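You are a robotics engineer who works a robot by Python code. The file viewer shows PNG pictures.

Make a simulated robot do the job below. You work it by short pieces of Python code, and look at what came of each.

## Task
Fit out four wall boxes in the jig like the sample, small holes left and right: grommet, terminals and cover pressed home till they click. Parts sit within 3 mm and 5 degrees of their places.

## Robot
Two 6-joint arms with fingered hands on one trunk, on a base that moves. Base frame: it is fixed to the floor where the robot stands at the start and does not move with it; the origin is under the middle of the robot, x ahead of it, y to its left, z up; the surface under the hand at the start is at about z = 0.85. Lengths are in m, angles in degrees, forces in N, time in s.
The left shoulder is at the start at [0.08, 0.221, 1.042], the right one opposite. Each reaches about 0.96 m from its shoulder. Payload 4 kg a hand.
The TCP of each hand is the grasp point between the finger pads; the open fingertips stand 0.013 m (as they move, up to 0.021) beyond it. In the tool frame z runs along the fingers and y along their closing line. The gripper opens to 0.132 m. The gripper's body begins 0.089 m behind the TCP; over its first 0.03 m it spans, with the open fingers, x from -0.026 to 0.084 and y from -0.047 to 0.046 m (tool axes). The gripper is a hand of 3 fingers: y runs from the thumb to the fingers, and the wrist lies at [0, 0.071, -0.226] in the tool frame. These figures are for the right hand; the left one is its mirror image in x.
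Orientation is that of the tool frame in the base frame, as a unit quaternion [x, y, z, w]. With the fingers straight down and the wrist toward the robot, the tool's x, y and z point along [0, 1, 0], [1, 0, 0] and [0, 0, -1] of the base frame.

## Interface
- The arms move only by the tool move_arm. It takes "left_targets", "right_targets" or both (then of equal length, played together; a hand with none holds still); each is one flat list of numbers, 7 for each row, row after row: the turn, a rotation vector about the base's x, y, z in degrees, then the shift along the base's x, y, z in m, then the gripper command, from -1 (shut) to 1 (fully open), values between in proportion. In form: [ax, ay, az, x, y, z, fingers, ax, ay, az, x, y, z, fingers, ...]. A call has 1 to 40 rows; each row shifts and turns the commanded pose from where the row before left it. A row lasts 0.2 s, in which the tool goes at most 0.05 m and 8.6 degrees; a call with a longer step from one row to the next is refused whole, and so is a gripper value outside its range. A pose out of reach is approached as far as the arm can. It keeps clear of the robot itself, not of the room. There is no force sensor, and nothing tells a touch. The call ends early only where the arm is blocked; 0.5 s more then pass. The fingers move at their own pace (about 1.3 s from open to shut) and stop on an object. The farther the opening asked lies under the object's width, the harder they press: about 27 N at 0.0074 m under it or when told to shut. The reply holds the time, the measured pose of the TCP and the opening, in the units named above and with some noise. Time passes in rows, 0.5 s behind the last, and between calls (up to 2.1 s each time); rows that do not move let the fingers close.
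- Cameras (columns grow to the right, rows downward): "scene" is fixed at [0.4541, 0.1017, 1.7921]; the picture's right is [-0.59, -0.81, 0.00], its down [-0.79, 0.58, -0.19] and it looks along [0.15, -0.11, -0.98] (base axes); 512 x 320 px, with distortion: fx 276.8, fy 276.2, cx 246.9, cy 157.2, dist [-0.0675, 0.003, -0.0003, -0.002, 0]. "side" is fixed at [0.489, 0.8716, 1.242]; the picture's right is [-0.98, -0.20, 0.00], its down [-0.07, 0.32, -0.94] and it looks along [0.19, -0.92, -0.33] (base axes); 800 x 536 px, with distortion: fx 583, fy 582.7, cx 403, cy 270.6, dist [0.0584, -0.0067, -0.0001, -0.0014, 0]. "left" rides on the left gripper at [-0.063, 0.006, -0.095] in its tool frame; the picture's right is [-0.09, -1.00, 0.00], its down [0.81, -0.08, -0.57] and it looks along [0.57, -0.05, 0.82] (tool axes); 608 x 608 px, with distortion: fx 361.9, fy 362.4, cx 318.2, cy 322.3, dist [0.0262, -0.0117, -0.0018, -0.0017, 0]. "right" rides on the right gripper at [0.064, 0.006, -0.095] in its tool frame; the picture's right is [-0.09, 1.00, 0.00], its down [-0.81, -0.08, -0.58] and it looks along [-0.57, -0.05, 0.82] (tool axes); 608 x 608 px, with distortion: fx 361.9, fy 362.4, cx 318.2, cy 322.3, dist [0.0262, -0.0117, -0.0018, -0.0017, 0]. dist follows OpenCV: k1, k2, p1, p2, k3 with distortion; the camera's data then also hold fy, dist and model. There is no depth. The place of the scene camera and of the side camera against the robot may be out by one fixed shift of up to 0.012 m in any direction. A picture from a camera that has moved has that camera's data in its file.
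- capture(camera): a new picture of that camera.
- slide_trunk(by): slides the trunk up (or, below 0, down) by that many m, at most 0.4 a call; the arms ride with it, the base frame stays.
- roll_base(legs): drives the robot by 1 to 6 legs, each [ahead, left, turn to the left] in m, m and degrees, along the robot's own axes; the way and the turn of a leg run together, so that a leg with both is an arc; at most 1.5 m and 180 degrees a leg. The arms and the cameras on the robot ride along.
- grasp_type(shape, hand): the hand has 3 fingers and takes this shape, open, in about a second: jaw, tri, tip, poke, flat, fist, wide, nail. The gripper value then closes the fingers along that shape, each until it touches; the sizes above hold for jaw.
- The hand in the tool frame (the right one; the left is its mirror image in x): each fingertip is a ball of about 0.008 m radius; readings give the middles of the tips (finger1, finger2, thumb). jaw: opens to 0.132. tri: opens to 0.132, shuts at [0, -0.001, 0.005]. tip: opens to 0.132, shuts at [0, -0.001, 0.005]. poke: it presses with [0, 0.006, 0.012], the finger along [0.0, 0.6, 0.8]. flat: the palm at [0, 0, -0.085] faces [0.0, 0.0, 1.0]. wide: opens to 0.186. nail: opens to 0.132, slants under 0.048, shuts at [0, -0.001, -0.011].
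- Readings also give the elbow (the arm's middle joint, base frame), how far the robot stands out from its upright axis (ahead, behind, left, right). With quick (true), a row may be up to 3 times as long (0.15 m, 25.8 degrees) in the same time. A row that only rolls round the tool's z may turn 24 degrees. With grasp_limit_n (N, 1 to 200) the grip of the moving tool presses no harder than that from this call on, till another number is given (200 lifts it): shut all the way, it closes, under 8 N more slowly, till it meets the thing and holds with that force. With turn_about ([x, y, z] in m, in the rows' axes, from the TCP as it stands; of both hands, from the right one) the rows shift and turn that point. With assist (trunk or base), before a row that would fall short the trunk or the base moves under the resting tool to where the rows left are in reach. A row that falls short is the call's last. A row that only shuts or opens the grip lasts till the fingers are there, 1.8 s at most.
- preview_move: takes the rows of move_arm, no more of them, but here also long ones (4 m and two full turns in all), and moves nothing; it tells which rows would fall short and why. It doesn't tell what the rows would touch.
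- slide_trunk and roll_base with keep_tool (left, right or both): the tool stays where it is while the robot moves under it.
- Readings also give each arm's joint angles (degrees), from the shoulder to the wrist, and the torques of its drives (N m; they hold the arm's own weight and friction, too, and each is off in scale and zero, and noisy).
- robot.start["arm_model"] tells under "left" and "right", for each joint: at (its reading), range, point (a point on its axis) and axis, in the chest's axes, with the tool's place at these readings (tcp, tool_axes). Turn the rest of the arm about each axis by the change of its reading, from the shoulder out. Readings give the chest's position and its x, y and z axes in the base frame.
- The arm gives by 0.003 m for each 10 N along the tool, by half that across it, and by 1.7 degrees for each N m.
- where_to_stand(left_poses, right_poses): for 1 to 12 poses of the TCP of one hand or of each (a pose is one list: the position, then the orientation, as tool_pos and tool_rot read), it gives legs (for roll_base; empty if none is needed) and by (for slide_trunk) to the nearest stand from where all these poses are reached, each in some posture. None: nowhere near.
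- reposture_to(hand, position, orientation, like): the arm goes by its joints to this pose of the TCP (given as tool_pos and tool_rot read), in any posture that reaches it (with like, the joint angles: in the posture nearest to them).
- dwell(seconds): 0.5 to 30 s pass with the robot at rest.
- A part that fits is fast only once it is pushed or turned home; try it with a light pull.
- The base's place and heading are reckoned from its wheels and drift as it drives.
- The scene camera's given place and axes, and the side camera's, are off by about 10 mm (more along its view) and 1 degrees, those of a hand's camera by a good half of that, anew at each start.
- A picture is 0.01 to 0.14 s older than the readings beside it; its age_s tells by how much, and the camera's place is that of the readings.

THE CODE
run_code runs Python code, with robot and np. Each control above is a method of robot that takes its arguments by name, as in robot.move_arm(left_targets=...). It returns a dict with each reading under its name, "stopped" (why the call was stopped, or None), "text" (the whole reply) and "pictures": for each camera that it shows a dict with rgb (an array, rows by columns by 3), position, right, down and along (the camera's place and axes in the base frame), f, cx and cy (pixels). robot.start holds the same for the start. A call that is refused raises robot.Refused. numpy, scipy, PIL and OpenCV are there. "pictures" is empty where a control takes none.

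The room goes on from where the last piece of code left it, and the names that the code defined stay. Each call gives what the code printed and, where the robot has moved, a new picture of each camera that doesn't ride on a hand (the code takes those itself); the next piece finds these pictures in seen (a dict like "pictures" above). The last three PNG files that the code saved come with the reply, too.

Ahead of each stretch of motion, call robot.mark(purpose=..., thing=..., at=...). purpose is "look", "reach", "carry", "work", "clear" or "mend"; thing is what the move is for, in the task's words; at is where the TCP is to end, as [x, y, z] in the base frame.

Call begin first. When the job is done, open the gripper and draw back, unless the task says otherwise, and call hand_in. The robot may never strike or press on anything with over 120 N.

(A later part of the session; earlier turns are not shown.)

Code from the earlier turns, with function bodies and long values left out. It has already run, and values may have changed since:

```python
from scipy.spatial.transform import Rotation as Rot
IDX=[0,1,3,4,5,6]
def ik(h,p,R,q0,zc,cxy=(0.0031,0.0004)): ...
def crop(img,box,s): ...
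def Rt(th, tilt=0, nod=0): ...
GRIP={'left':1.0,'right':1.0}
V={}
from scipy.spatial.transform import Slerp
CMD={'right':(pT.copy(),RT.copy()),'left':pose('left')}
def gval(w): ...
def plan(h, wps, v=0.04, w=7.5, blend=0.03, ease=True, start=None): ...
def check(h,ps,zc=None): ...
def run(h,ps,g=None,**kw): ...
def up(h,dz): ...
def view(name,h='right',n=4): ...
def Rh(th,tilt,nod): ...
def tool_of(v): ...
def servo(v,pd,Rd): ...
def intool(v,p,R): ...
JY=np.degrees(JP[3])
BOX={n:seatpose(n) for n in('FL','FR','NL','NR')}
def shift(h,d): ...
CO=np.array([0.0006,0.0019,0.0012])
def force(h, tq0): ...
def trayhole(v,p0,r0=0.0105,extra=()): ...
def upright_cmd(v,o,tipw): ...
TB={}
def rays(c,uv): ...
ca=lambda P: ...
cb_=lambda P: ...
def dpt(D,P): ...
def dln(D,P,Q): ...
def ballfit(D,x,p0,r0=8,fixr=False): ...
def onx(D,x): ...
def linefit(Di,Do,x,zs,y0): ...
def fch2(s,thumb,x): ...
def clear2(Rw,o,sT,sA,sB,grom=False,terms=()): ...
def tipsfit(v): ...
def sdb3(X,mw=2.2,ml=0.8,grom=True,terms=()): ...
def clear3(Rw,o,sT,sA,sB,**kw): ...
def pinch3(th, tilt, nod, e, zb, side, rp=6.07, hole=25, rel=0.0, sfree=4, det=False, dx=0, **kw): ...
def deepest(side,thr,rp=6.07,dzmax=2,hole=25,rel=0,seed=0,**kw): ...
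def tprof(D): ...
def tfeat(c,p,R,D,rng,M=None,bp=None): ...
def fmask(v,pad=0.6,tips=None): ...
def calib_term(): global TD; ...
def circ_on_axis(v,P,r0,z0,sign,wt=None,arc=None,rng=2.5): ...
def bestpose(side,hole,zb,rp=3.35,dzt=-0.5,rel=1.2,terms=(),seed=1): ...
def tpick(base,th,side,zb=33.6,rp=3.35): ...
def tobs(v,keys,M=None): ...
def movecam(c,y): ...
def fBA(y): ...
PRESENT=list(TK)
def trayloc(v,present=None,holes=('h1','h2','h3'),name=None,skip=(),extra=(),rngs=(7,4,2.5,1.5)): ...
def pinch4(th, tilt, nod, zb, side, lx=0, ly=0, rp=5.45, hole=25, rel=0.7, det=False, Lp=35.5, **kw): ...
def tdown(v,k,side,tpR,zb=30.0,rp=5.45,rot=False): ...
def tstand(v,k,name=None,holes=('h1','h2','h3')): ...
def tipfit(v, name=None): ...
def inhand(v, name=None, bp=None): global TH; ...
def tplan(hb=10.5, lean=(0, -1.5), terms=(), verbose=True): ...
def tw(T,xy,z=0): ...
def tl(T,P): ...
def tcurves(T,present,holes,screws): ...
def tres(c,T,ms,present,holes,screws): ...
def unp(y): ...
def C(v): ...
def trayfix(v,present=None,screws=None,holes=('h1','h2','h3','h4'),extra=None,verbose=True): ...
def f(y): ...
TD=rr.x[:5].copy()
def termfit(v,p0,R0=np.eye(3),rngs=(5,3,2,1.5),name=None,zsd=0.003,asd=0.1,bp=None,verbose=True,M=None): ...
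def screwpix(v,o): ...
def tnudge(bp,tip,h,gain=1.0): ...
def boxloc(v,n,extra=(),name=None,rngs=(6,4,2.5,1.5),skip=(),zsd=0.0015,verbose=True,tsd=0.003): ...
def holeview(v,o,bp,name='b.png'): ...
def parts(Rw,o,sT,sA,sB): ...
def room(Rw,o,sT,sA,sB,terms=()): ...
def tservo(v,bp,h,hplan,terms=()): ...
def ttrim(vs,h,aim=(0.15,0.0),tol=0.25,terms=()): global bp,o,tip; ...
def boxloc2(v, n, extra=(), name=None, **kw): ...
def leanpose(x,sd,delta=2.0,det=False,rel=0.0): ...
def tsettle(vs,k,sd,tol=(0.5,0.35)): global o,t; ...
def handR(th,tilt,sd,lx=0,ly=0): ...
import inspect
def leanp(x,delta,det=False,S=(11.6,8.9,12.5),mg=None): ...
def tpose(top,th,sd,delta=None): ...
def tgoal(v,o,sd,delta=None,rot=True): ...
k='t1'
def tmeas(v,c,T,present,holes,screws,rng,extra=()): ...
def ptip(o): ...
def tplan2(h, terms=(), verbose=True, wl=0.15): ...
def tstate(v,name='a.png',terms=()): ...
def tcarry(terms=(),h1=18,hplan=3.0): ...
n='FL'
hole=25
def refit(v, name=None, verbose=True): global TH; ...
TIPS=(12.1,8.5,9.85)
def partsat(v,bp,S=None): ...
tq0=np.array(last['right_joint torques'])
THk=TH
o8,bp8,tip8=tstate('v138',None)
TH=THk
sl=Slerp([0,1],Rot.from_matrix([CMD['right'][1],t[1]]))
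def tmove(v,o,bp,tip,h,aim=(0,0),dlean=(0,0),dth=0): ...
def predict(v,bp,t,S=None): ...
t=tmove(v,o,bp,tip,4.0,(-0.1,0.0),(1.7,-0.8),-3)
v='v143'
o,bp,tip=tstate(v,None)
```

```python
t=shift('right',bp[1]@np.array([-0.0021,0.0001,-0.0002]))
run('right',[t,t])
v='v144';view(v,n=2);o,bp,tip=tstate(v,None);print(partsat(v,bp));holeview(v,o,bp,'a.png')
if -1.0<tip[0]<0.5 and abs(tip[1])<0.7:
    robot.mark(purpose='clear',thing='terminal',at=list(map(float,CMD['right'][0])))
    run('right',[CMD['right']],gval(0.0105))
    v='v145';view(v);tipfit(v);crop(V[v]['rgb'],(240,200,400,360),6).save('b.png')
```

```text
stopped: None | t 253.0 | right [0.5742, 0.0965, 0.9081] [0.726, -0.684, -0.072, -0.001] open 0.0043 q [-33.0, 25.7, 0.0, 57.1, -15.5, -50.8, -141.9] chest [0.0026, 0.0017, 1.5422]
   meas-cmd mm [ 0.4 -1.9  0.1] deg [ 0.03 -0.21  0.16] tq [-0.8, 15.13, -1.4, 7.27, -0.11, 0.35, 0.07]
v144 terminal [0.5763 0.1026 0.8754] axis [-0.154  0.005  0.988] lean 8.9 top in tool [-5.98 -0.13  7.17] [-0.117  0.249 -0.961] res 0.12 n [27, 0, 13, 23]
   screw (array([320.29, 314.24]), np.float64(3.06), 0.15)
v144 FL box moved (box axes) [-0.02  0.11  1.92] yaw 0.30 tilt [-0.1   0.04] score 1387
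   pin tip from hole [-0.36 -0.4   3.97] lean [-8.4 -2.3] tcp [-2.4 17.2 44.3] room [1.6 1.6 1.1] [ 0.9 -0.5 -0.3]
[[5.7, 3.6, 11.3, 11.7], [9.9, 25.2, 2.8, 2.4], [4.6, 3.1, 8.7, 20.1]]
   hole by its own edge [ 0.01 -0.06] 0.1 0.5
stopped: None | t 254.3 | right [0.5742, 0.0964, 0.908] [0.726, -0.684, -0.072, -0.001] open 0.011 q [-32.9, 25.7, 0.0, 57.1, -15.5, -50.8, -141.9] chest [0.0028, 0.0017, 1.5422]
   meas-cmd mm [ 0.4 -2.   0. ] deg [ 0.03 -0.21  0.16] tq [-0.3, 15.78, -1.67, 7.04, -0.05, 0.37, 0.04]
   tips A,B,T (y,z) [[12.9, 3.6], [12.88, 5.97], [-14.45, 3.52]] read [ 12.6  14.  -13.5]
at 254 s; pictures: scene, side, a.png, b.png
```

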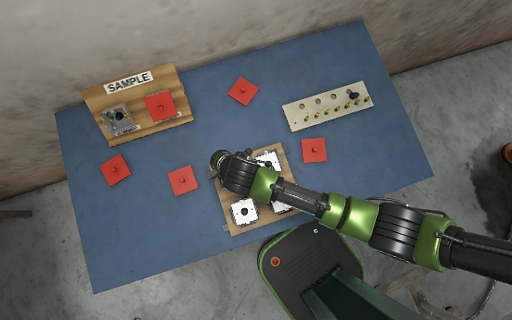

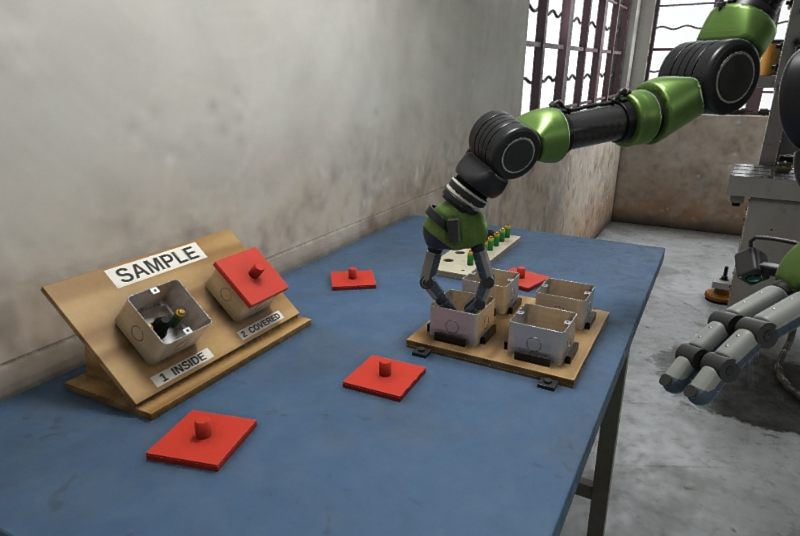

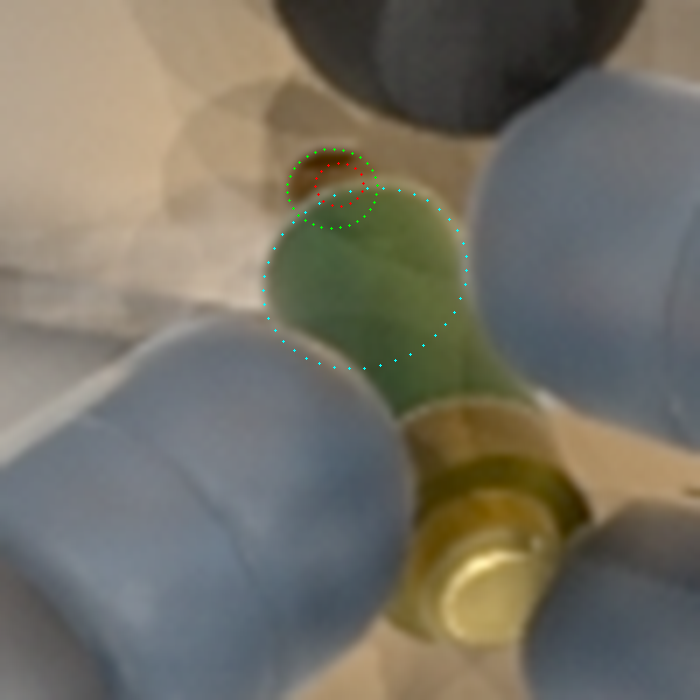

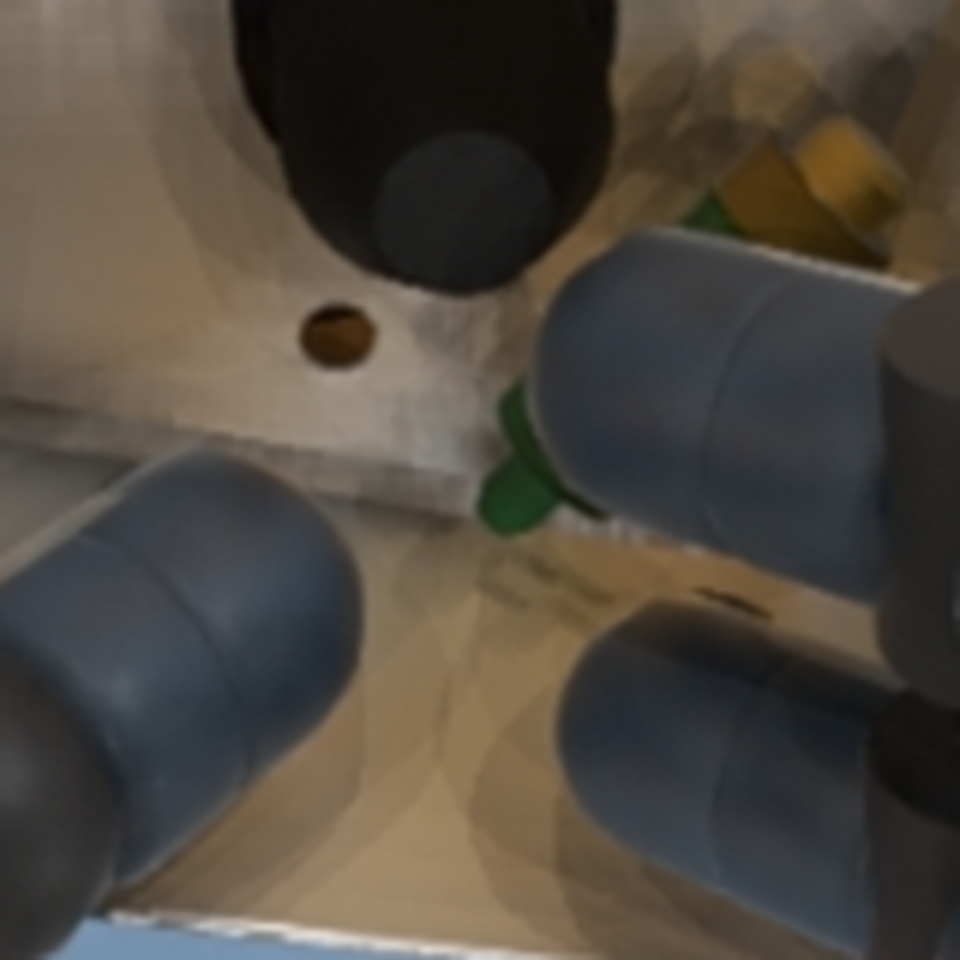

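```python
for vv in ('v88','v90','v91','v92','v96','v101','v102','v103','v104','v105','v106','v145'): print(vv,end='');tipfit(vv)
print(TD)
for nn_ in ('FL','FR','NL','NR'):
    for zc in (1.54,1.45):
        p_=BOX[nn_][0]+BOX[nn_][1]@[0,-0.019,0.045]
        q,e,pts=ik('right',p_,Rh(JY+199.5,0,0),[0,20,0,60,0,-90,30],zc);print(nn_,zc,round(e,4),np.round(q[IDX]).astype(int).tolist())
for kk in ('t2','t5','t8'):
    for th in (-120,-177):
        q,e,pts=ik('right',TB[kk]+[0,0,0.032],Rh(th,0,0),[0,20,0,60,0,-90,0],1.54);print(kk,th,round(e,4),np.round(q[IDX]).astype(int).tolist())
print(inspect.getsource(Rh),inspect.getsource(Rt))
```

```text
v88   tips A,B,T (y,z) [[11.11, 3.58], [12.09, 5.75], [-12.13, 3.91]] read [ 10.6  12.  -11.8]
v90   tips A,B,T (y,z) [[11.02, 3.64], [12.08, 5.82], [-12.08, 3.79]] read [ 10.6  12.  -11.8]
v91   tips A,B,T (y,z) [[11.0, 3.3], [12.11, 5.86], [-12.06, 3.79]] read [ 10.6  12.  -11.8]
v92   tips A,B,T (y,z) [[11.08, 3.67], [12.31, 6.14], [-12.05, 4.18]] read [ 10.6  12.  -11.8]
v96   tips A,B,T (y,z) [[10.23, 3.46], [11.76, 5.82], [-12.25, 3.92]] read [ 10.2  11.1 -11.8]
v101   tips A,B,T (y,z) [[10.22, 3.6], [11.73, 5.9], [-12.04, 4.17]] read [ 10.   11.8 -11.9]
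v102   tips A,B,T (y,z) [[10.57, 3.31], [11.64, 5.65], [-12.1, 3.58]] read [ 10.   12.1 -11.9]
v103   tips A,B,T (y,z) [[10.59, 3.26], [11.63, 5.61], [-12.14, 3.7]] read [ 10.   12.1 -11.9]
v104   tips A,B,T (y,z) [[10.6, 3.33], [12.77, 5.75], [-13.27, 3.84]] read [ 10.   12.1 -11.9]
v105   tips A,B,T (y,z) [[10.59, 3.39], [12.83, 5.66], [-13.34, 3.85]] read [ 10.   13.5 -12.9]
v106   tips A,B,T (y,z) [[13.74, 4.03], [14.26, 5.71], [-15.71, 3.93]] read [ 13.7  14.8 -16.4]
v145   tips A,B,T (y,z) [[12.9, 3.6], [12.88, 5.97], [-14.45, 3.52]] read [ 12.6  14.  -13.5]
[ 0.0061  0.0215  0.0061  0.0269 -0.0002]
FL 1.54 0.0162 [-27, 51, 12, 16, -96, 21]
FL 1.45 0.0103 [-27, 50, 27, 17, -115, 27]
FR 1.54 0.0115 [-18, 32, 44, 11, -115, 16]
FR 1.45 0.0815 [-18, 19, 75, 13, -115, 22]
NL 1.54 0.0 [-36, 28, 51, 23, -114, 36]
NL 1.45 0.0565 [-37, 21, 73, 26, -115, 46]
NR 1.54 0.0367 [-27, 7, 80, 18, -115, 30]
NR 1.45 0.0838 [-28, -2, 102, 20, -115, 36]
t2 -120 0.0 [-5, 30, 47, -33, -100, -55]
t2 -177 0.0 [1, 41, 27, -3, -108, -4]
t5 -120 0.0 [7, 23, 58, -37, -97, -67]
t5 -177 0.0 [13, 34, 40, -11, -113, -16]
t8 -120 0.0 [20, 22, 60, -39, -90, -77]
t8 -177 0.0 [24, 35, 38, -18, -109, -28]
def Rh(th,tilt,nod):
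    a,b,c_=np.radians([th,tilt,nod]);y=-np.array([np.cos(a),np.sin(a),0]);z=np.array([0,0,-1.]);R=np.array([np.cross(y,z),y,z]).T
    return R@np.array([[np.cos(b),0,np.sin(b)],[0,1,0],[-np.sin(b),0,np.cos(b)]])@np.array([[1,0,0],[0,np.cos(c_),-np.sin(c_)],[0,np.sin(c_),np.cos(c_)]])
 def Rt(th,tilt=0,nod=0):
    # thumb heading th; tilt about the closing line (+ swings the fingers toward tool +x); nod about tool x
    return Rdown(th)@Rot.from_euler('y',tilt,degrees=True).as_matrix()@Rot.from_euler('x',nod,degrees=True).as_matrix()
at 254 s; pictures: none, as the robot has not moved
```

```python
DELTA=-1.2;TILT=2.0
def tpose(top,th,sd,delta=None):
    R,_,P=handR(th,TILT*-sd,sd);P=P+[-0.1*sd,0.1,0]
    return top+[0,0,(DELTA if delta is None else delta)/1000]-R@P/1000,R,P
def tgo(k,th,sd,lift=0.02,zfly=0.945):
    pd,Rp,_=tpose(TB[k]+[0,0,0.027],th,sd);pd=pd+CO;a=up('right',lift);p0=a[0]
    sl=Slerp([0,1],Rot.from_matrix([a[1],Rp]));f=lambda s,z:(np.r_[(p0+(pd-p0)*s)[:2],z],sl(s).as_matrix())
    ps=plan('right',[a,f(0.08,max(zfly,p0[2])),f(0.92,zfly),(pd+[0,0,0.035],Rp),(pd+[0,0,0.014],Rp)],v=0.035,w=7,blend=0.012)
    assert check('right',ps+[(pd,Rp)])<1e-3
    gs=[GRIP['right']]*2+[gval(0.0155)]*(len(ps)-2)
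    robot.mark(purpose='reach',thing='terminal',at=list(map(float,pd)))
    run('right',ps,gs,grasp_limit_n=2.5)
VN=[146]
def nv(n_=4):
    v='v%d'%VN[0];VN[0]+=1;view(v,n=n_);return v
def tlook(p0,name='a.png',asd=0.02):
    v=nv();trayfix(v,PRESENT,[x for x in PRESENT if x!=k]);return v,termfit(v,p0,zsd=1e-5,asd=asd,name=name)
k='t2';side=-1;tgo(k,-14,side)
v,o=tlook(TB[k]);t=tgoal(v,o,side)
```

```text
ik err 0.0000 min [ -33.   11.   60.  -15.  -62. -165.] max [   1.   25.   84.   -9.  -52. -143.]
stopped: None | t 258.2 | right [0.588, -0.2448, 0.9062] [-0.616, 0.787, 0.033, -0.025] open 0.0168 q [1.4, 12.1, 0.0, 76.7, -8.8, -54.4, -164.6] chest [0.0021, 0.0003, 1.5417]
   meas-cmd mm [ 0.4 -2.7 -1.4] deg [-0.25 -0.16  0.19] tq [-0.99, 12.13, -1.42, 6.96, -0.21, 0.43, -0.01]
v146 fix [-0.42  0.89 -0.  ] [ 0.1   0.23 -0.02] ['e+', 'e-', 'f+', 'h1', 'h2', 'st1', 't4'] 0.19
v146 terminal [ 0.5878 -0.2376  0.8622] axis [ 0.003 -0.006  1.   ] lean 0.4 top in tool [-7.38  0.65 15.39] [ 0.004  0.081 -0.997] res 0.08 n [28, 39, 28, 36]
   move [ -0.92   1.5  -12.05] top in tool [-7.38  0.65 15.39] want [-6.15  0.42  3.3 ]
at 258 s; pictures: scene, side, a.png
```

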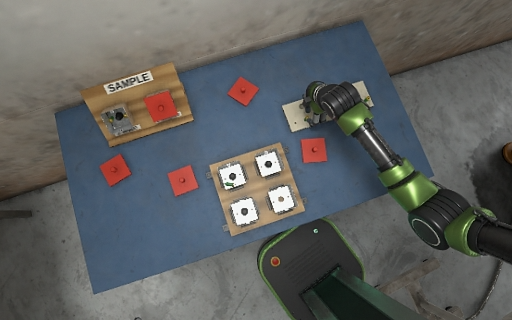

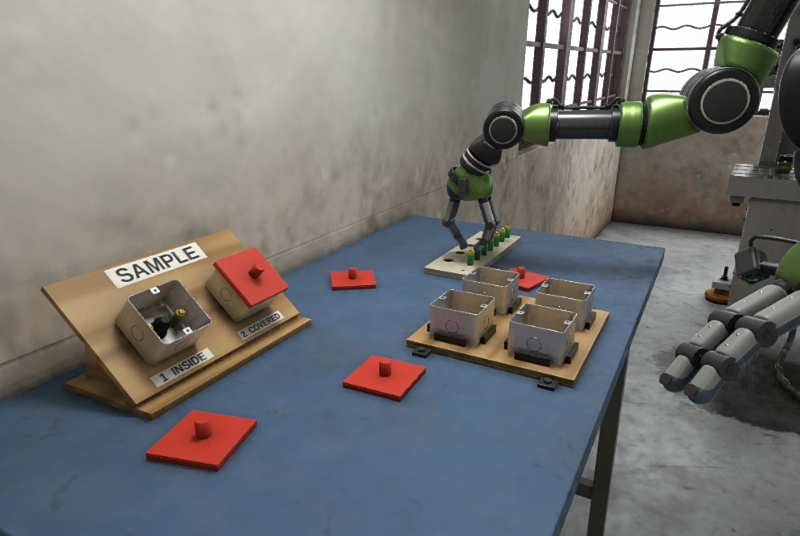

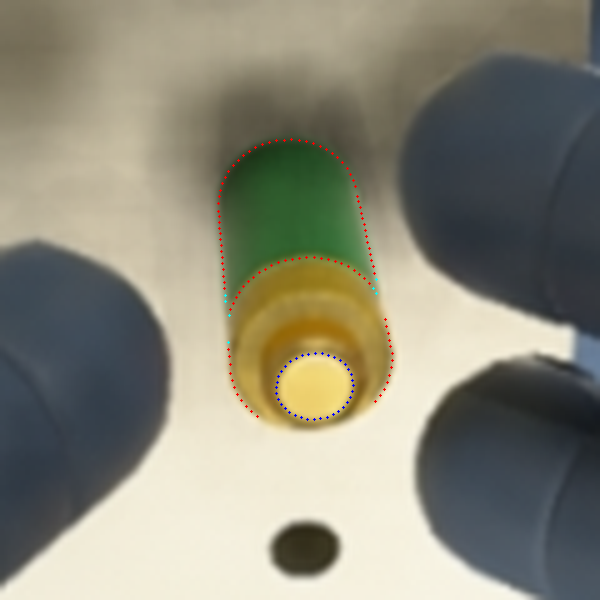

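```python
def tdown(t,gain=0.55):
    global v,o
    e=t[0]-CMD['right'][0];assert np.abs(e[:2]).max()<0.004;p=CMD['right'][0]+e*[gain,gain,1]
    run('right',[(p+[0,0,z],t[1]) for z in (0.007,0.002,0)])
    for i in range(3):
        v,o=tlook(o[0]);t=tgoal(v,o,side,rot=False);e=(t[0]-CMD['right'][0])*1000
        if np.hypot(e[0],e[1])<0.7 and abs(e[2])<0.6: return True
        if i<2: run('right',[t,t])
    return False
def tclose():
    global v,o,TH
    run('right',[CMD['right']]*3,gval(0.0063),grasp_limit_n=2.5)
    v,o=tlook(o[0],asd=0.05);TH=intool(v,*o);print(screwpix(v,o));return tipfit(v)
if tdown(t): tp_=tclose()
```

```text
stopped: None | t 259.4 | right [0.589, -0.2421, 0.8954] [-0.613, 0.789, 0.037, -0.024] open 0.0168 q [1.4, 12.2, 0.0, 74.7, -8.7, -52.9, -163.9] chest [0.0021, 0.0003, 1.5417]
   meas-cmd mm [ 1.9 -0.9 -0.2] deg [-0.09  0.02 -0.15] tq [-0.65, 13.02, -1.33, 7.05, -0.16, 0.54, 0.07]
v147 fix [ 0.72 -0.64 -0.21] [0.06 0.16 0.06] ['e+', 'e-', 'f+', 'h1', 'h2', 'st1', 't4'] 0.26
v147 terminal [ 0.5879 -0.2376  0.8622] axis [ 0.001 -0.006  1.   ] lean 0.4 top in tool [-6.14 -0.45  4.63] [-0.003  0.088 -0.996] res 0.12 n [29, 48, 27, 36]
   move [ 0.73 -0.18 -1.41] top in tool [-6.14 -0.45  4.63] want [-6.15  0.43  3.3 ]
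stopped: None | t 259.9 | right [0.5869, -0.2421, 0.8937] [-0.613, 0.789, 0.037, -0.024] open 0.0168 q [1.5, 12.3, 0.0, 74.5, -8.7, -52.7, -163.9] chest [0.0021, 0.0003, 1.5417]
   meas-cmd mm [-1.  -0.7 -0.5] deg [-0.09  0.02 -0.15] tq [0.6, 12.78, -1.15, 7.08, 0.0, 0.5, -0.12]
v148 fix [0.97 0.18 0.46] [ 0.    0.15 -0.02] ['e+', 'e-', 'f+', 'h1', 'h2', 'st1', 't4'] 0.18
v148 terminal [ 0.5879 -0.2376  0.8622] axis [ 0.001 -0.005  1.   ] lean 0.3 top in tool [-6.44  0.18  3.74] [-0.004  0.089 -0.996] res 0.09 n [29, 48, 26, 36]
   move [ 0.27  0.23 -0.46] top in tool [-6.44  0.18  3.74] want [-6.15  0.43  3.3 ]
stopped: None | t 261.1 | right [0.5871, -0.2421, 0.8936] [-0.613, 0.789, 0.037, -0.024] open 0.0099 q [1.5, 12.4, 0.0, 74.4, -8.7, -52.7, -163.9] chest [0.0021, 0.0002, 1.5417]
   meas-cmd mm [-0.8 -0.7 -0.6] deg [-0.09  0.02 -0.15] tq [0.15, 11.77, -1.61, 6.69, -0.07, 0.44, 0.0]
v149 fix [1.02 0.09 0.53] [ 0.01  0.17 -0.01] ['e+', 'e-', 'f+', 'h1', 'h2', 'st1', 't4'] 0.22
v149 terminal [ 0.5887 -0.2379  0.8622] axis [0.011 0.011 1.   ] lean 0.9 top in tool [-6.84 -0.65  3.55] [-0.022  0.084 -0.996] res 0.10 n [18, 13, 19, 35]
(array([316.59, 321.47]), np.float64(2.81), 0.12)
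   tips A,B,T (y,z) [[10.58, 3.31], [11.4, 5.77], [-13.27, 3.06]] read [ 10.   11.1 -13.3]
at 261 s; pictures: scene, side, a.png
```

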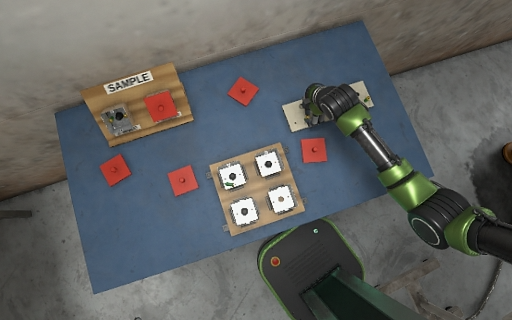

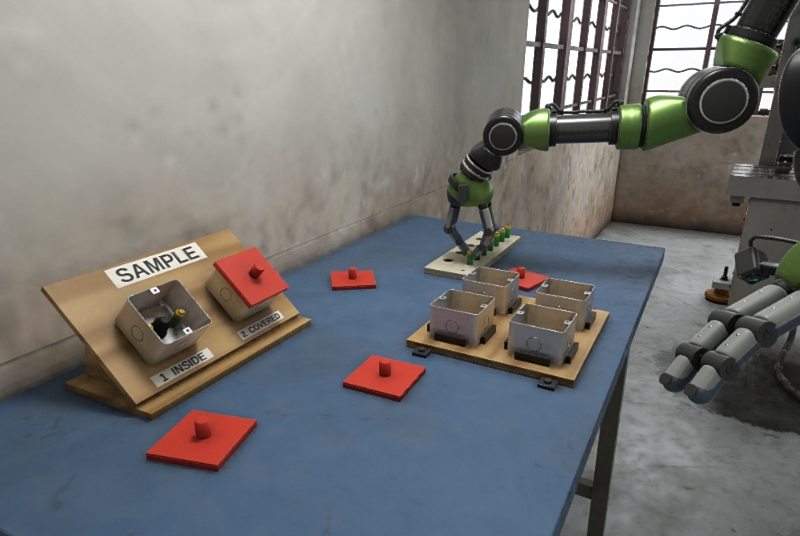

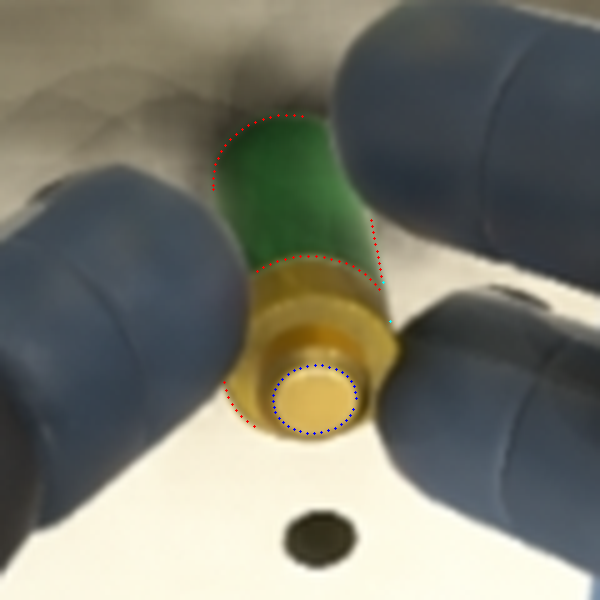

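```python
def tlift():
    global v,o,TIPS
    s0=screwpix(v,o)[0]
    robot.mark(purpose='carry',thing='terminal',at=list(map(float,BOX[n][0]+BOX[n][1]@[0,hole/1000*0.75,0.046])))
    run('right',[up('right',z) for z in (0.002,0.007,0.016)])
    v=nv();trayfix(v,[x for x in PRESENT if x!=k]);o=inhand(v,'a.png');f=tipfit(v);TIPS=(-f[2,0],f[0,0],f[1,0]);s=screwpix(v,o)
    ok=s is not None and np.abs(s[0]-s0).max()<2.5
    if ok: PRESENT.remove(k)
    return ok
def room(Rw,o,sT,sA,sB,terms=()):
    P=parts(Rw,o,sT,sA,sB);m=np.array([[3.0,1.6,1.5,0.5],[3.2,1.8,2.0,0.7],[3.2,1.8,2.0,0.7]]);r=(P-m).min(1)
    for ty in terms:
        for i,(s,t,x) in enumerate(((sT,True,0),(sA,False,12),(sB,False,-12))):
            Q,rr_=fch2(s,t,x);X=o+Q@Rw.T;q=np.c_[np.hypot(X[:,0],X[:,1]-ty)-6,X[:,2]-31.7];r[i]=min(r[i],(np.linalg.norm(np.maximum(q,0),axis=1)-rr_).min())
    return r
REL=(15.7,13.8,14.2)
n='FL';hole=25
if tlift():
    for h_ in (5,6,7,8): tplan2(h_,wl=0.2)
```

```text
stopped: None | t 262.3 | right [0.5878, -0.2424, 0.9092] [-0.613, 0.789, 0.037, -0.024] open 0.0099 q [1.4, 12.0, 0.0, 77.5, -8.4, -55.4, -164.4] chest [0.0021, 0.0003, 1.5417]
   meas-cmd mm [-0.1 -1.  -1. ] deg [-0.09  0.02 -0.15] tq [0.32, 11.91, -1.31, 7.05, -0.02, 0.41, 0.0]
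v150 fix [ 1.46  0.78 -0.56] [0.13 0.26 0.05] ['e+', 'e-', 'f+', 'h1', 'h2', 'st1', 'st2', 't4'] 0.22
v150 terminal [ 0.5889 -0.2374  0.8778] axis [0.014 0.016 1.   ] lean 1.2 top in tool [-6.9  -0.67  3.56] [-0.027  0.082 -0.996] res 0.10 n [18, 12, 18, 35]
   screw (array([316.61, 321.8 ]), np.float64(2.9), 0.1)
   tips A,B,T (y,z) [[10.55, 3.33], [11.4, 5.76], [-13.16, 3.42]] read [ 10.   11.1 -13.3]
   h 5 th, lean [22.2 -2.1 -0.7] [ 1.  17.9 42.6] [[-0.5, 0.2, -0.4], [-1.3, -0.5, -1.3]]
   h 6 th, lean [22.7 -2.1 -1. ] [ 1.  17.7 43.6] [[0.1, 1.1, 0.2], [-0.7, 0.3, -0.7]]
   h 7 th, lean [22.3 -2.1 -1.2] [ 1.  17.6 44.6] [[0.7, 2.0, 1.0], [-0.2, 0.9, -0.2]]
   h 8 th, lean [20.8 -2.1 -0.8] [ 0.8 17.8 45.6] [[1.2, 2.4, 1.7], [0.3, 1.0, 0.3]]
at 262 s; pictures: scene, side, a.png
```

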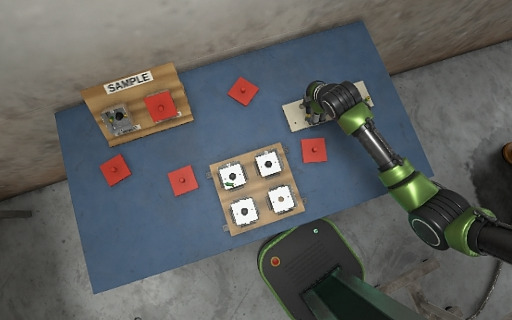

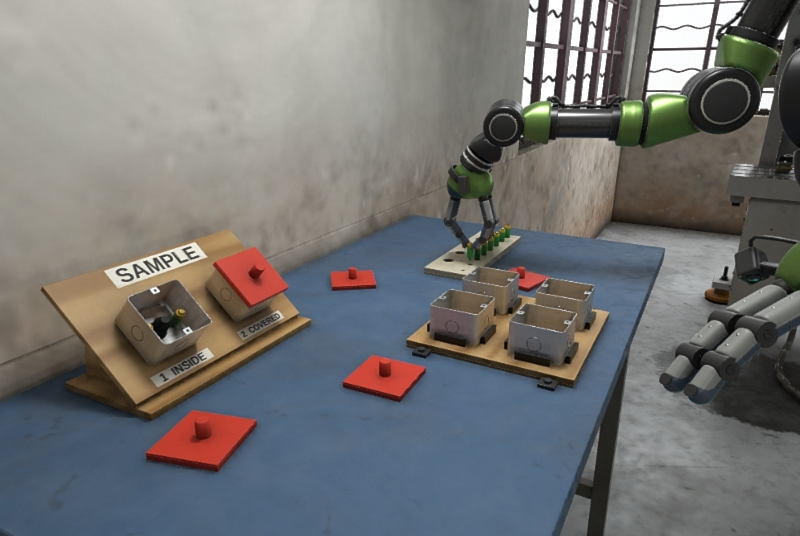

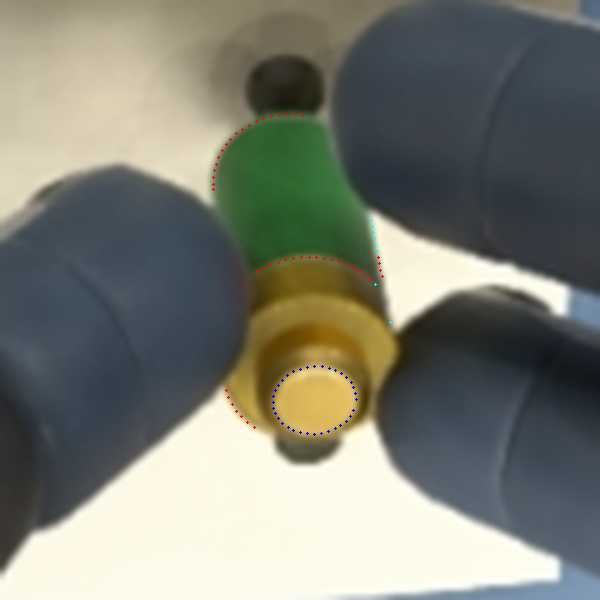

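```python
ps=tcarry(h1=19,hplan=7.0);run('right',ps)
v=nv();o,bp,tip=tstate(v);tipfit(v);holeview(v,o,bp)
```

```text
h 7.0 th, lean [23.2 -2.1 -1.7] [ 1.1 17.3 44.5] [[0.8, 1.8, 1.0], [-0.2, 1.0, -0.2]]
ik err 0.0000 min [ -35.   11.   59.  -20.  -65. -165.] max [   1.   25.   88.   -8.  -51. -143.]
stopped: None | t 267.4 | right [0.5794, 0.0942, 0.9187] [0.744, -0.667, -0.026, -0.001] open 0.0099 q [-34.4, 24.5, 0.0, 60.7, -19.7, -51.4, -143.3] chest [0.0022, 0.0004, 1.5418]
   meas-cmd mm [ 2.2 -2.7 -1.3] deg [-0.01 -0.2  -0.21] tq [-0.02, 15.45, -1.18, 7.31, -0.1, 0.33, -0.02]
v151 terminal [0.5786 0.1018 0.8889] axis [-0.047 -0.021  0.999] lean 2.9 top in tool [-6.95 -0.77  3.56] [-0.024  0.084 -0.996] res 0.12 n [19, 16, 16, 35]
   screw (array([316.35, 321.87]), np.float64(2.98), 0.21)
Traceback (most recent call last):
  File "code153", line 5, in boxloc2
    BOX[n]=(keep[0]+keep[1]@np.r_[d,0],keep[1]);bp=boxloc(v,n,extra,None,verbose=False,**kw)
                                                   ~~~~~~^^^^^^^^^^^^^^^^^^^^^^^^^^^^^^^^^^^
  File "code147", line 2, in boxloc
    c=C(v);p0,R0=BOX[n];M=occ_mask(v,extra);x=np.zeros(6);pz=lambda y:(p0+y[:3],Rot.from_rotvec([y[4],y[5],y[3]]).as_matrix()@R0)
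                          ~~~~~~~~^^^^^^^^^
  File "code60", line 5, in occ_mask
    Q=fchain(abs(t[1]),th_,0 if th_ else np.sign(t[0])*12)/1000;rad=np.r_[np.linspace(9,11.5,8),np.linspace(12,14.5,8),[14.5]*5]/1000
      ~~~~~~^^^^^^^^^^^^^^^^^^^^^^^^^^^^^^^^^^^^^^^^^^^^^^
  File "code58", line 5, in fchain
    ys=[11.6,21.5,43,75];d=np.array([y+np.interp(y,ys,[10.7,10.9,6,-5]),np.interp(y,ys,[-12.7,-13.4,-15.5,-16])]);p=np.array([y+np.interp(y,ys,[-tp_[1]-11.6,29.5,14,-19]),np.interp(y,ys,[tp_[2],-43.7,-48,-48])]);z=3.9
                                                                                                                                ~~~~~~~~~^^^^^^^^^^^^^^^^^^^^^^^^^^^^^^^^^
ValueError: setting an array element with a sequence. The requested array has an inhomogeneous shape after 1 dimensions. The detected shape was (4,) + inhomogeneous part.
at 267 s; pictures: scene, side
```

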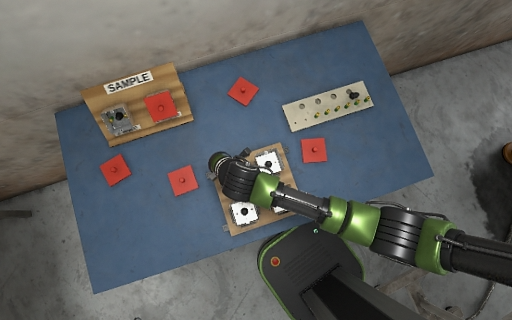

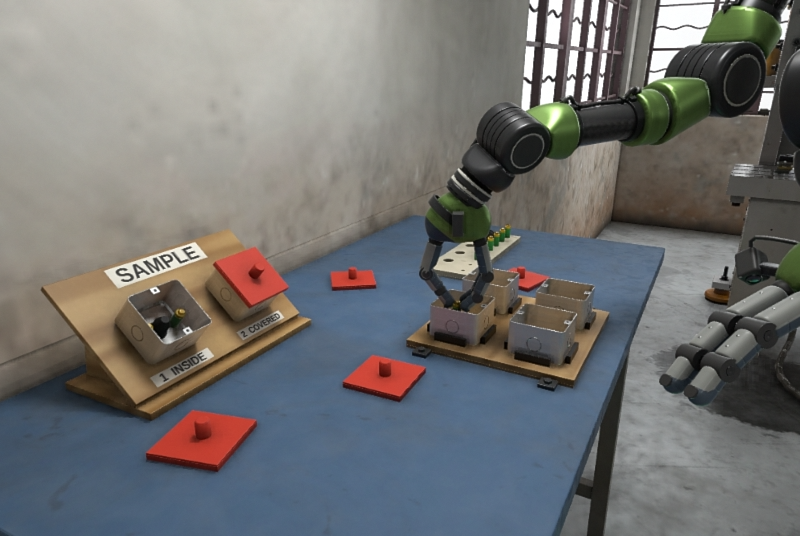

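```python
tp_=np.array([0,-42.6,-41.7])
o,bp,tip=tstate(v);tipfit(v);holeview(v,o,bp)
```

```text
v151 terminal [0.5786 0.1018 0.8889] axis [-0.047 -0.021  0.999] lean 2.9 top in tool [-6.95 -0.77  3.56] [-0.024  0.084 -0.996] res 0.12 n [19, 16, 16, 35]
   screw (array([316.35, 321.87]), np.float64(2.98), 0.21)
v151 FL box moved (box axes) [ 0.84 -0.19  0.59] yaw 0.28 tilt [-0.04 -0.02] score 1676
   pin tip from hole [ 0.57 -0.19 18.75] lean [-2.2 -1.9] tcp [ 1.5 16.9 56.3] room [ 4.  10.1  3.4] [3.  8.2 4.5]
   tips A,B,T (y,z) [[10.55, 2.91], [11.53, 5.97], [-13.17, 3.73]] read [ 10.   11.1 -13.3]
   hole by its own edge [ 0.07 -0.16] 0.03 0.52
at 267 s; pictures: a.png, b.png
```

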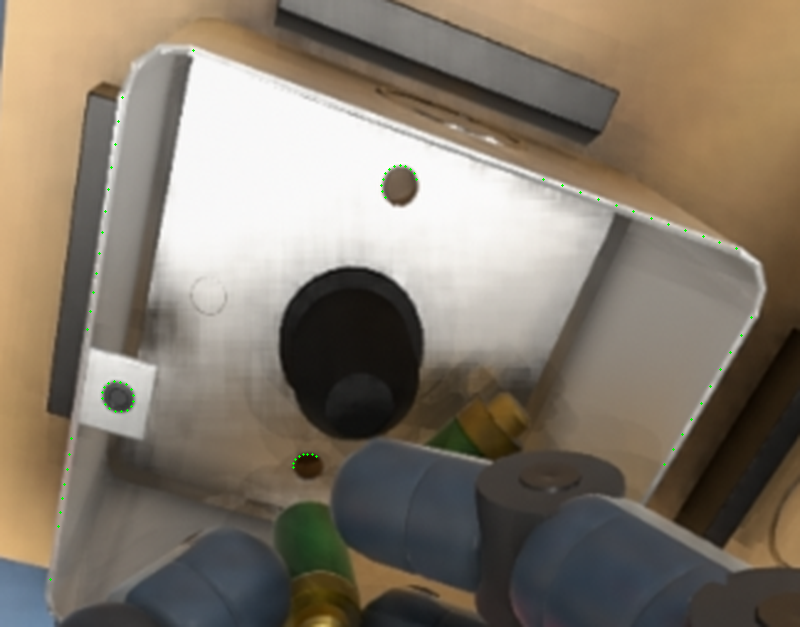

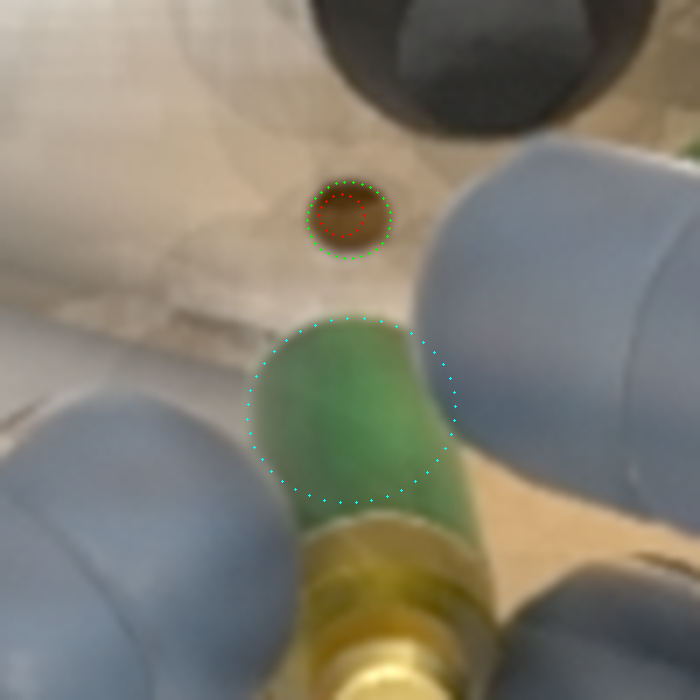

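```python
t=tmove(v,o,bp,tip,6.8,(-0.3,0.0))
e=t[0]-CMD['right'][0];print(e*1000)
run('right',[(CMD['right'][0]+e*[1,1,s],t[1]) for s in (0.3,0.7,0.95,1)])
v=nv();o,bp,tip=tstate(v,None);holeview(v,o,bp);print(partsat(v,bp))
```

```text
[ -0.7691   0.4401 -11.9523]
stopped: None | t 268.4 | right [0.5774, 0.0951, 0.9096] [0.744, -0.667, -0.026, -0.001] open 0.0099 q [-34.6, 24.8, 0.0, 58.3, -20.4, -49.5, -142.2] chest [0.0022, 0.0004, 1.5418]
   meas-cmd mm [ 1.  -2.2  1.5] deg [-0.01 -0.2  -0.21] tq [-0.1, 15.86, -1.2, 6.46, -0.24, 0.53, 0.0]
v152 terminal [0.5764 0.1008 0.8774] axis [-0.05  -0.018  0.999] lean 3.1 top in tool [-6.92 -0.77  3.56] [-0.027  0.087 -0.996] res 0.12 n [19, 1, 14, 36]
   screw (array([316.31, 321.84]), np.float64(2.98), 0.14)
v152 FL box moved (box axes) [ 0.6  -1.66  0.28] yaw 0.27 tilt [-0.17  0.06] score 1439
   pin tip from hole [-0.99 -0.36  7.51] lean [-2.3 -1.8] tcp [-0.1 16.8 45. ] room [1.5 1.6 0.7] [ 0.6  0.3 -0.9]
   hole by its own edge [ 0.06 -0.15] 0.03 0.52
[[5.9, 3.1, 12.5, 13.9], [10.7, 24.1, 3.6, 3.1], [3.9, 4.9, 6.7, 18.2]]
at 268 s; pictures: scene, side, b.png
```

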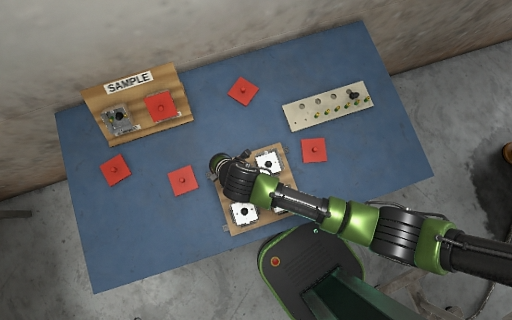

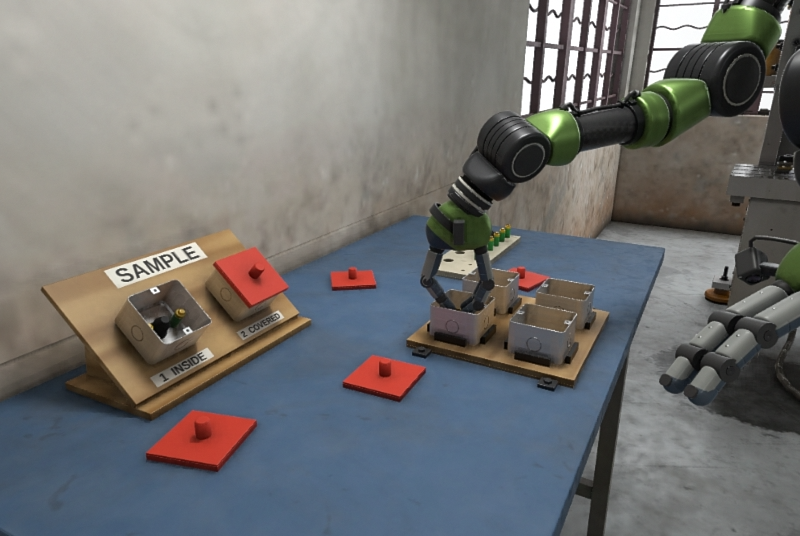

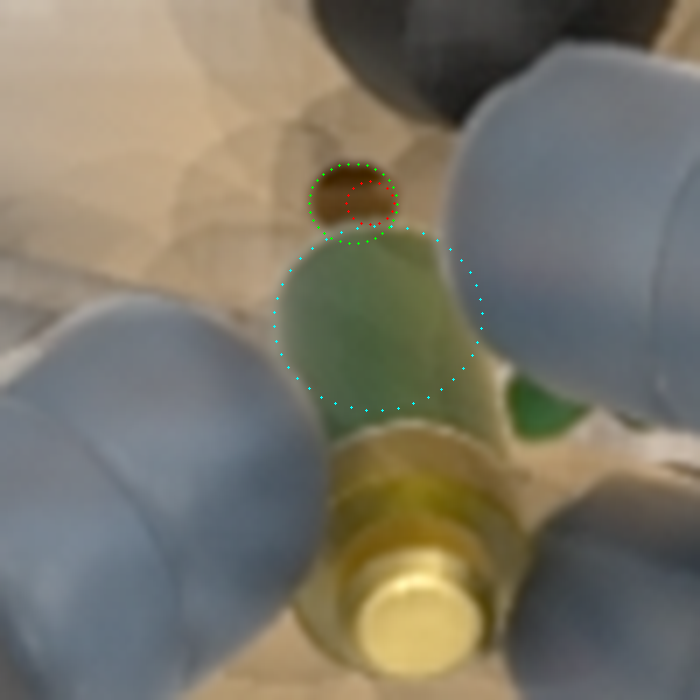

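```python
t=shift('right',bp[1]@np.array([0.0008,0.0003,-0.0004]));run('right',[t,t])
v=nv();o,bp,tip=tstate(v,None);holeview(v,o,bp);print(partsat(v,bp))
```

```text
stopped: None | t 269.0 | right [0.5783, 0.0951, 0.9072] [0.744, -0.667, -0.026, -0.001] open 0.0099 q [-34.5, 25.1, 0.0, 57.6, -20.4, -49.2, -142.1] chest [0.0022, 0.0003, 1.5418]
   meas-cmd mm [ 1.  -2.3 -0.5] deg [-0.01 -0.2  -0.21] tq [-0.19, 16.18, -1.48, 6.37, -0.24, 0.52, 0.09]
v153 terminal [0.5775 0.1024 0.8755] axis [-0.049 -0.02   0.999] lean 3.0 top in tool [-6.92 -0.85  3.56] [-0.026  0.086 -0.996] res 0.12 n [19, 5, 14, 36]
   screw (array([316.11, 321.85]), np.float64(2.99), 0.14)
v153 FL box moved (box axes) [ 0.36 -0.46 -0.45] yaw 0.28 tilt [-0.17 -0.06] score 1433
   pin tip from hole [-0.13  0.29  6.37] lean [-2.2 -1.8] tcp [ 0.7 17.5 43.9] room [0.6 1.2 0.3] [-0.4  0.2 -0.8]
   hole by its own edge [ 0.03 -0.19] 0.08 0.52
[[4.6, 2.2, 12.7, 14.2], [11.0, 24.4, 3.4, 1.9], [3.5, 4.3, 6.9, 17.7]]
at 269 s; pictures: scene, side, b.png
```

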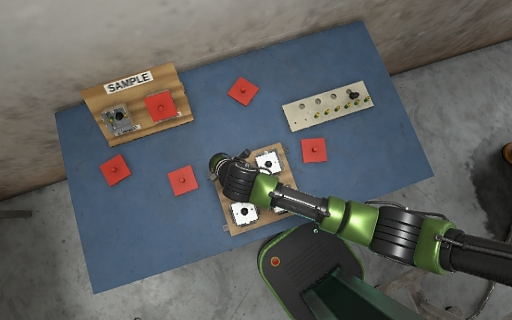

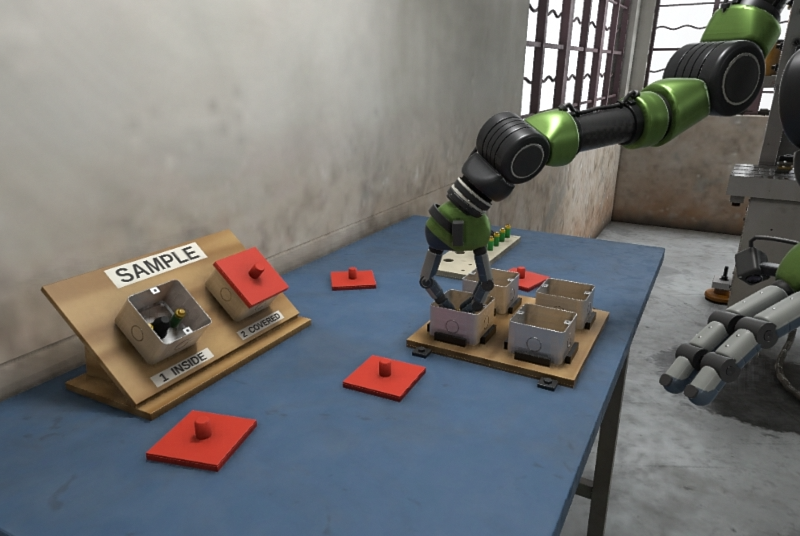

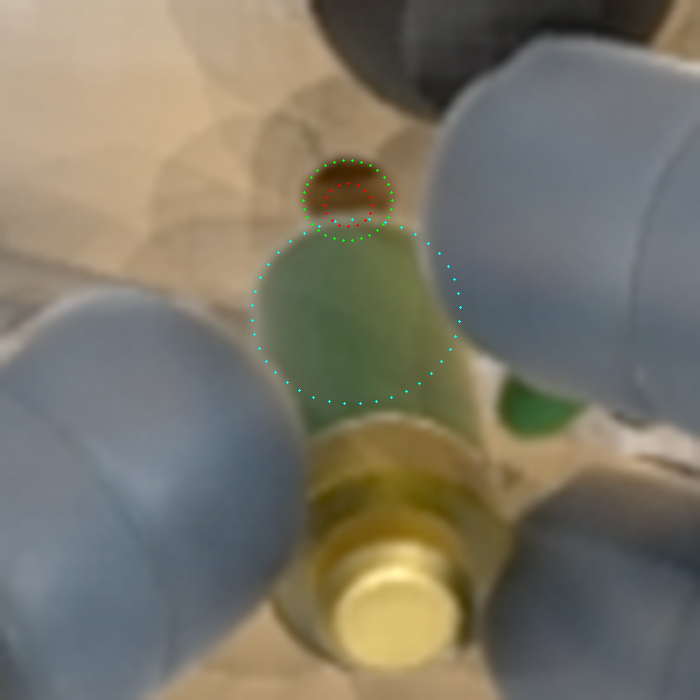

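```python
robot.mark(purpose='clear',thing='terminal',at=list(map(float,CMD['right'][0])))
run('right',[CMD['right']],gval(0.0102))
v=nv();f=tipfit(v);crop(V[v]['rgb'],(240,200,400,360),5).save('a.png')
TIPS=(-f[2,0],f[0,0],f[1,0]);o,bp,tip=tstate(v,None);holeview(v,o,bp);print(partsat(v,bp))
```

```text
stopped: None | t 269.7 | right [0.5785, 0.0954, 0.9072] [0.744, -0.667, -0.026, -0.001] open 0.0116 q [-34.6, 25.1, 0.0, 57.6, -20.5, -49.2, -142.1] chest [0.0024, 0.0004, 1.5418]
   meas-cmd mm [ 1.2 -2.  -0.5] deg [-0.01 -0.2  -0.21] tq [-0.4, 15.37, -1.48, 6.28, -0.15, 0.39, -0.04]
   tips A,B,T (y,z) [[10.62, 3.09], [11.66, 5.35], [-13.81, 3.42]] read [ 10.   11.1 -13.7]
v154 terminal [0.5777 0.1027 0.8755] axis [-0.047 -0.012  0.999] lean 2.8 top in tool [-7.21 -1.04  3.55] [-0.034  0.083 -0.996] res 0.14 n [19, 9, 15, 36]
   screw (array([315.57, 322.72]), np.float64(3.03), 0.15)
v154 FL box moved (box axes) [ 0.18 -0.54 -0.43] yaw 0.36 tilt [-0.16 -0.03] score 1474
   pin tip from hole [0.18 0.75 6.36] lean [-2.2 -1.4] tcp [ 0.9 17.8 43.9] room [0.  1.2 0.4] [-0.7  0.3 -0.6]
   hole by its own edge [ 0.04 -0.15] 0.05 0.52
[[3.9, 1.6, 13.0, 15.1], [11.1, 24.8, 3.5, 1.9], [3.6, 4.0, 7.1, 18.0]]
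at 270 s; pictures: scene, side, a.png, b.png
```

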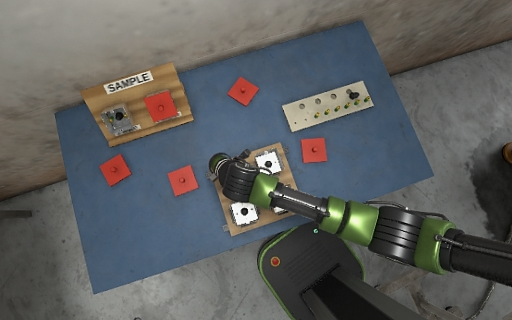

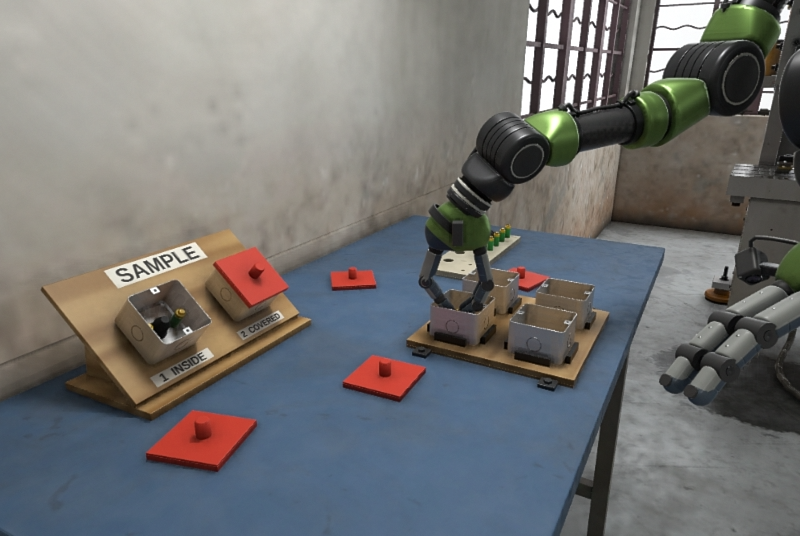

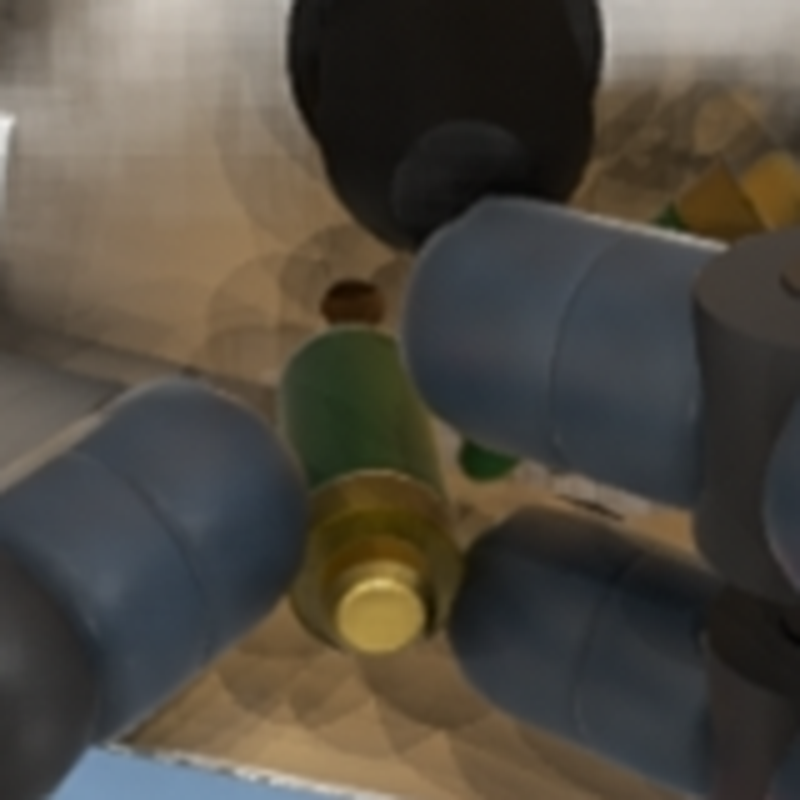

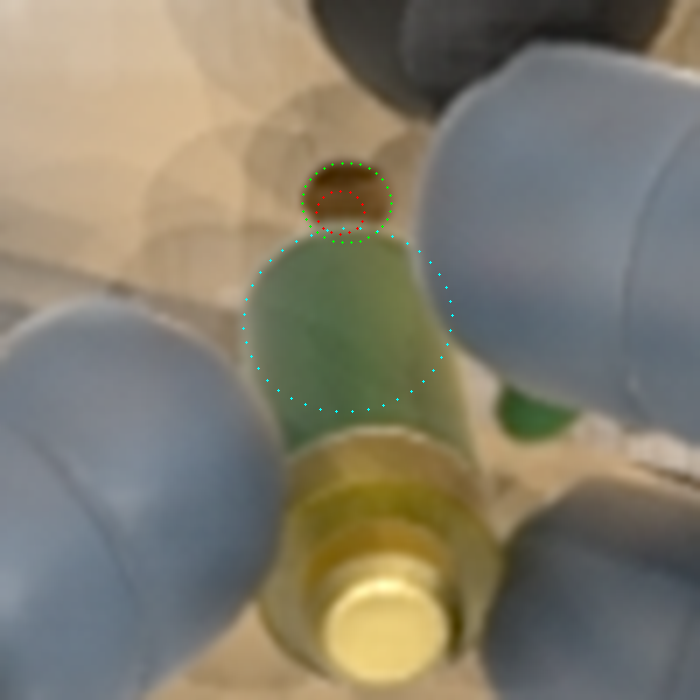

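```python
run('right',[CMD['right']],gval(0.0134))
v=nv();f=tipfit(v);crop(V[v]['rgb'],(240,200,400,360),5).save('a.png')
```

```text
stopped: None | t 270.6 | right [0.5785, 0.0953, 0.9074] [0.744, -0.667, -0.026, -0.001] open 0.0137 q [-34.5, 25.1, 0.0, 57.6, -20.4, -49.2, -142.1] chest [0.0023, 0.0003, 1.5418]
   meas-cmd mm [ 1.2 -2.1 -0.3] deg [-0.01 -0.2  -0.21] tq [-0.85, 14.94, -0.89, 6.18, 0.05, 0.33, -0.07]
   tips A,B,T (y,z) [[12.18, 3.65], [12.26, 5.2], [-15.62, 3.14]] read [ 12.4  11.7 -14.8]
at 271 s; pictures: scene, side, a.png
```

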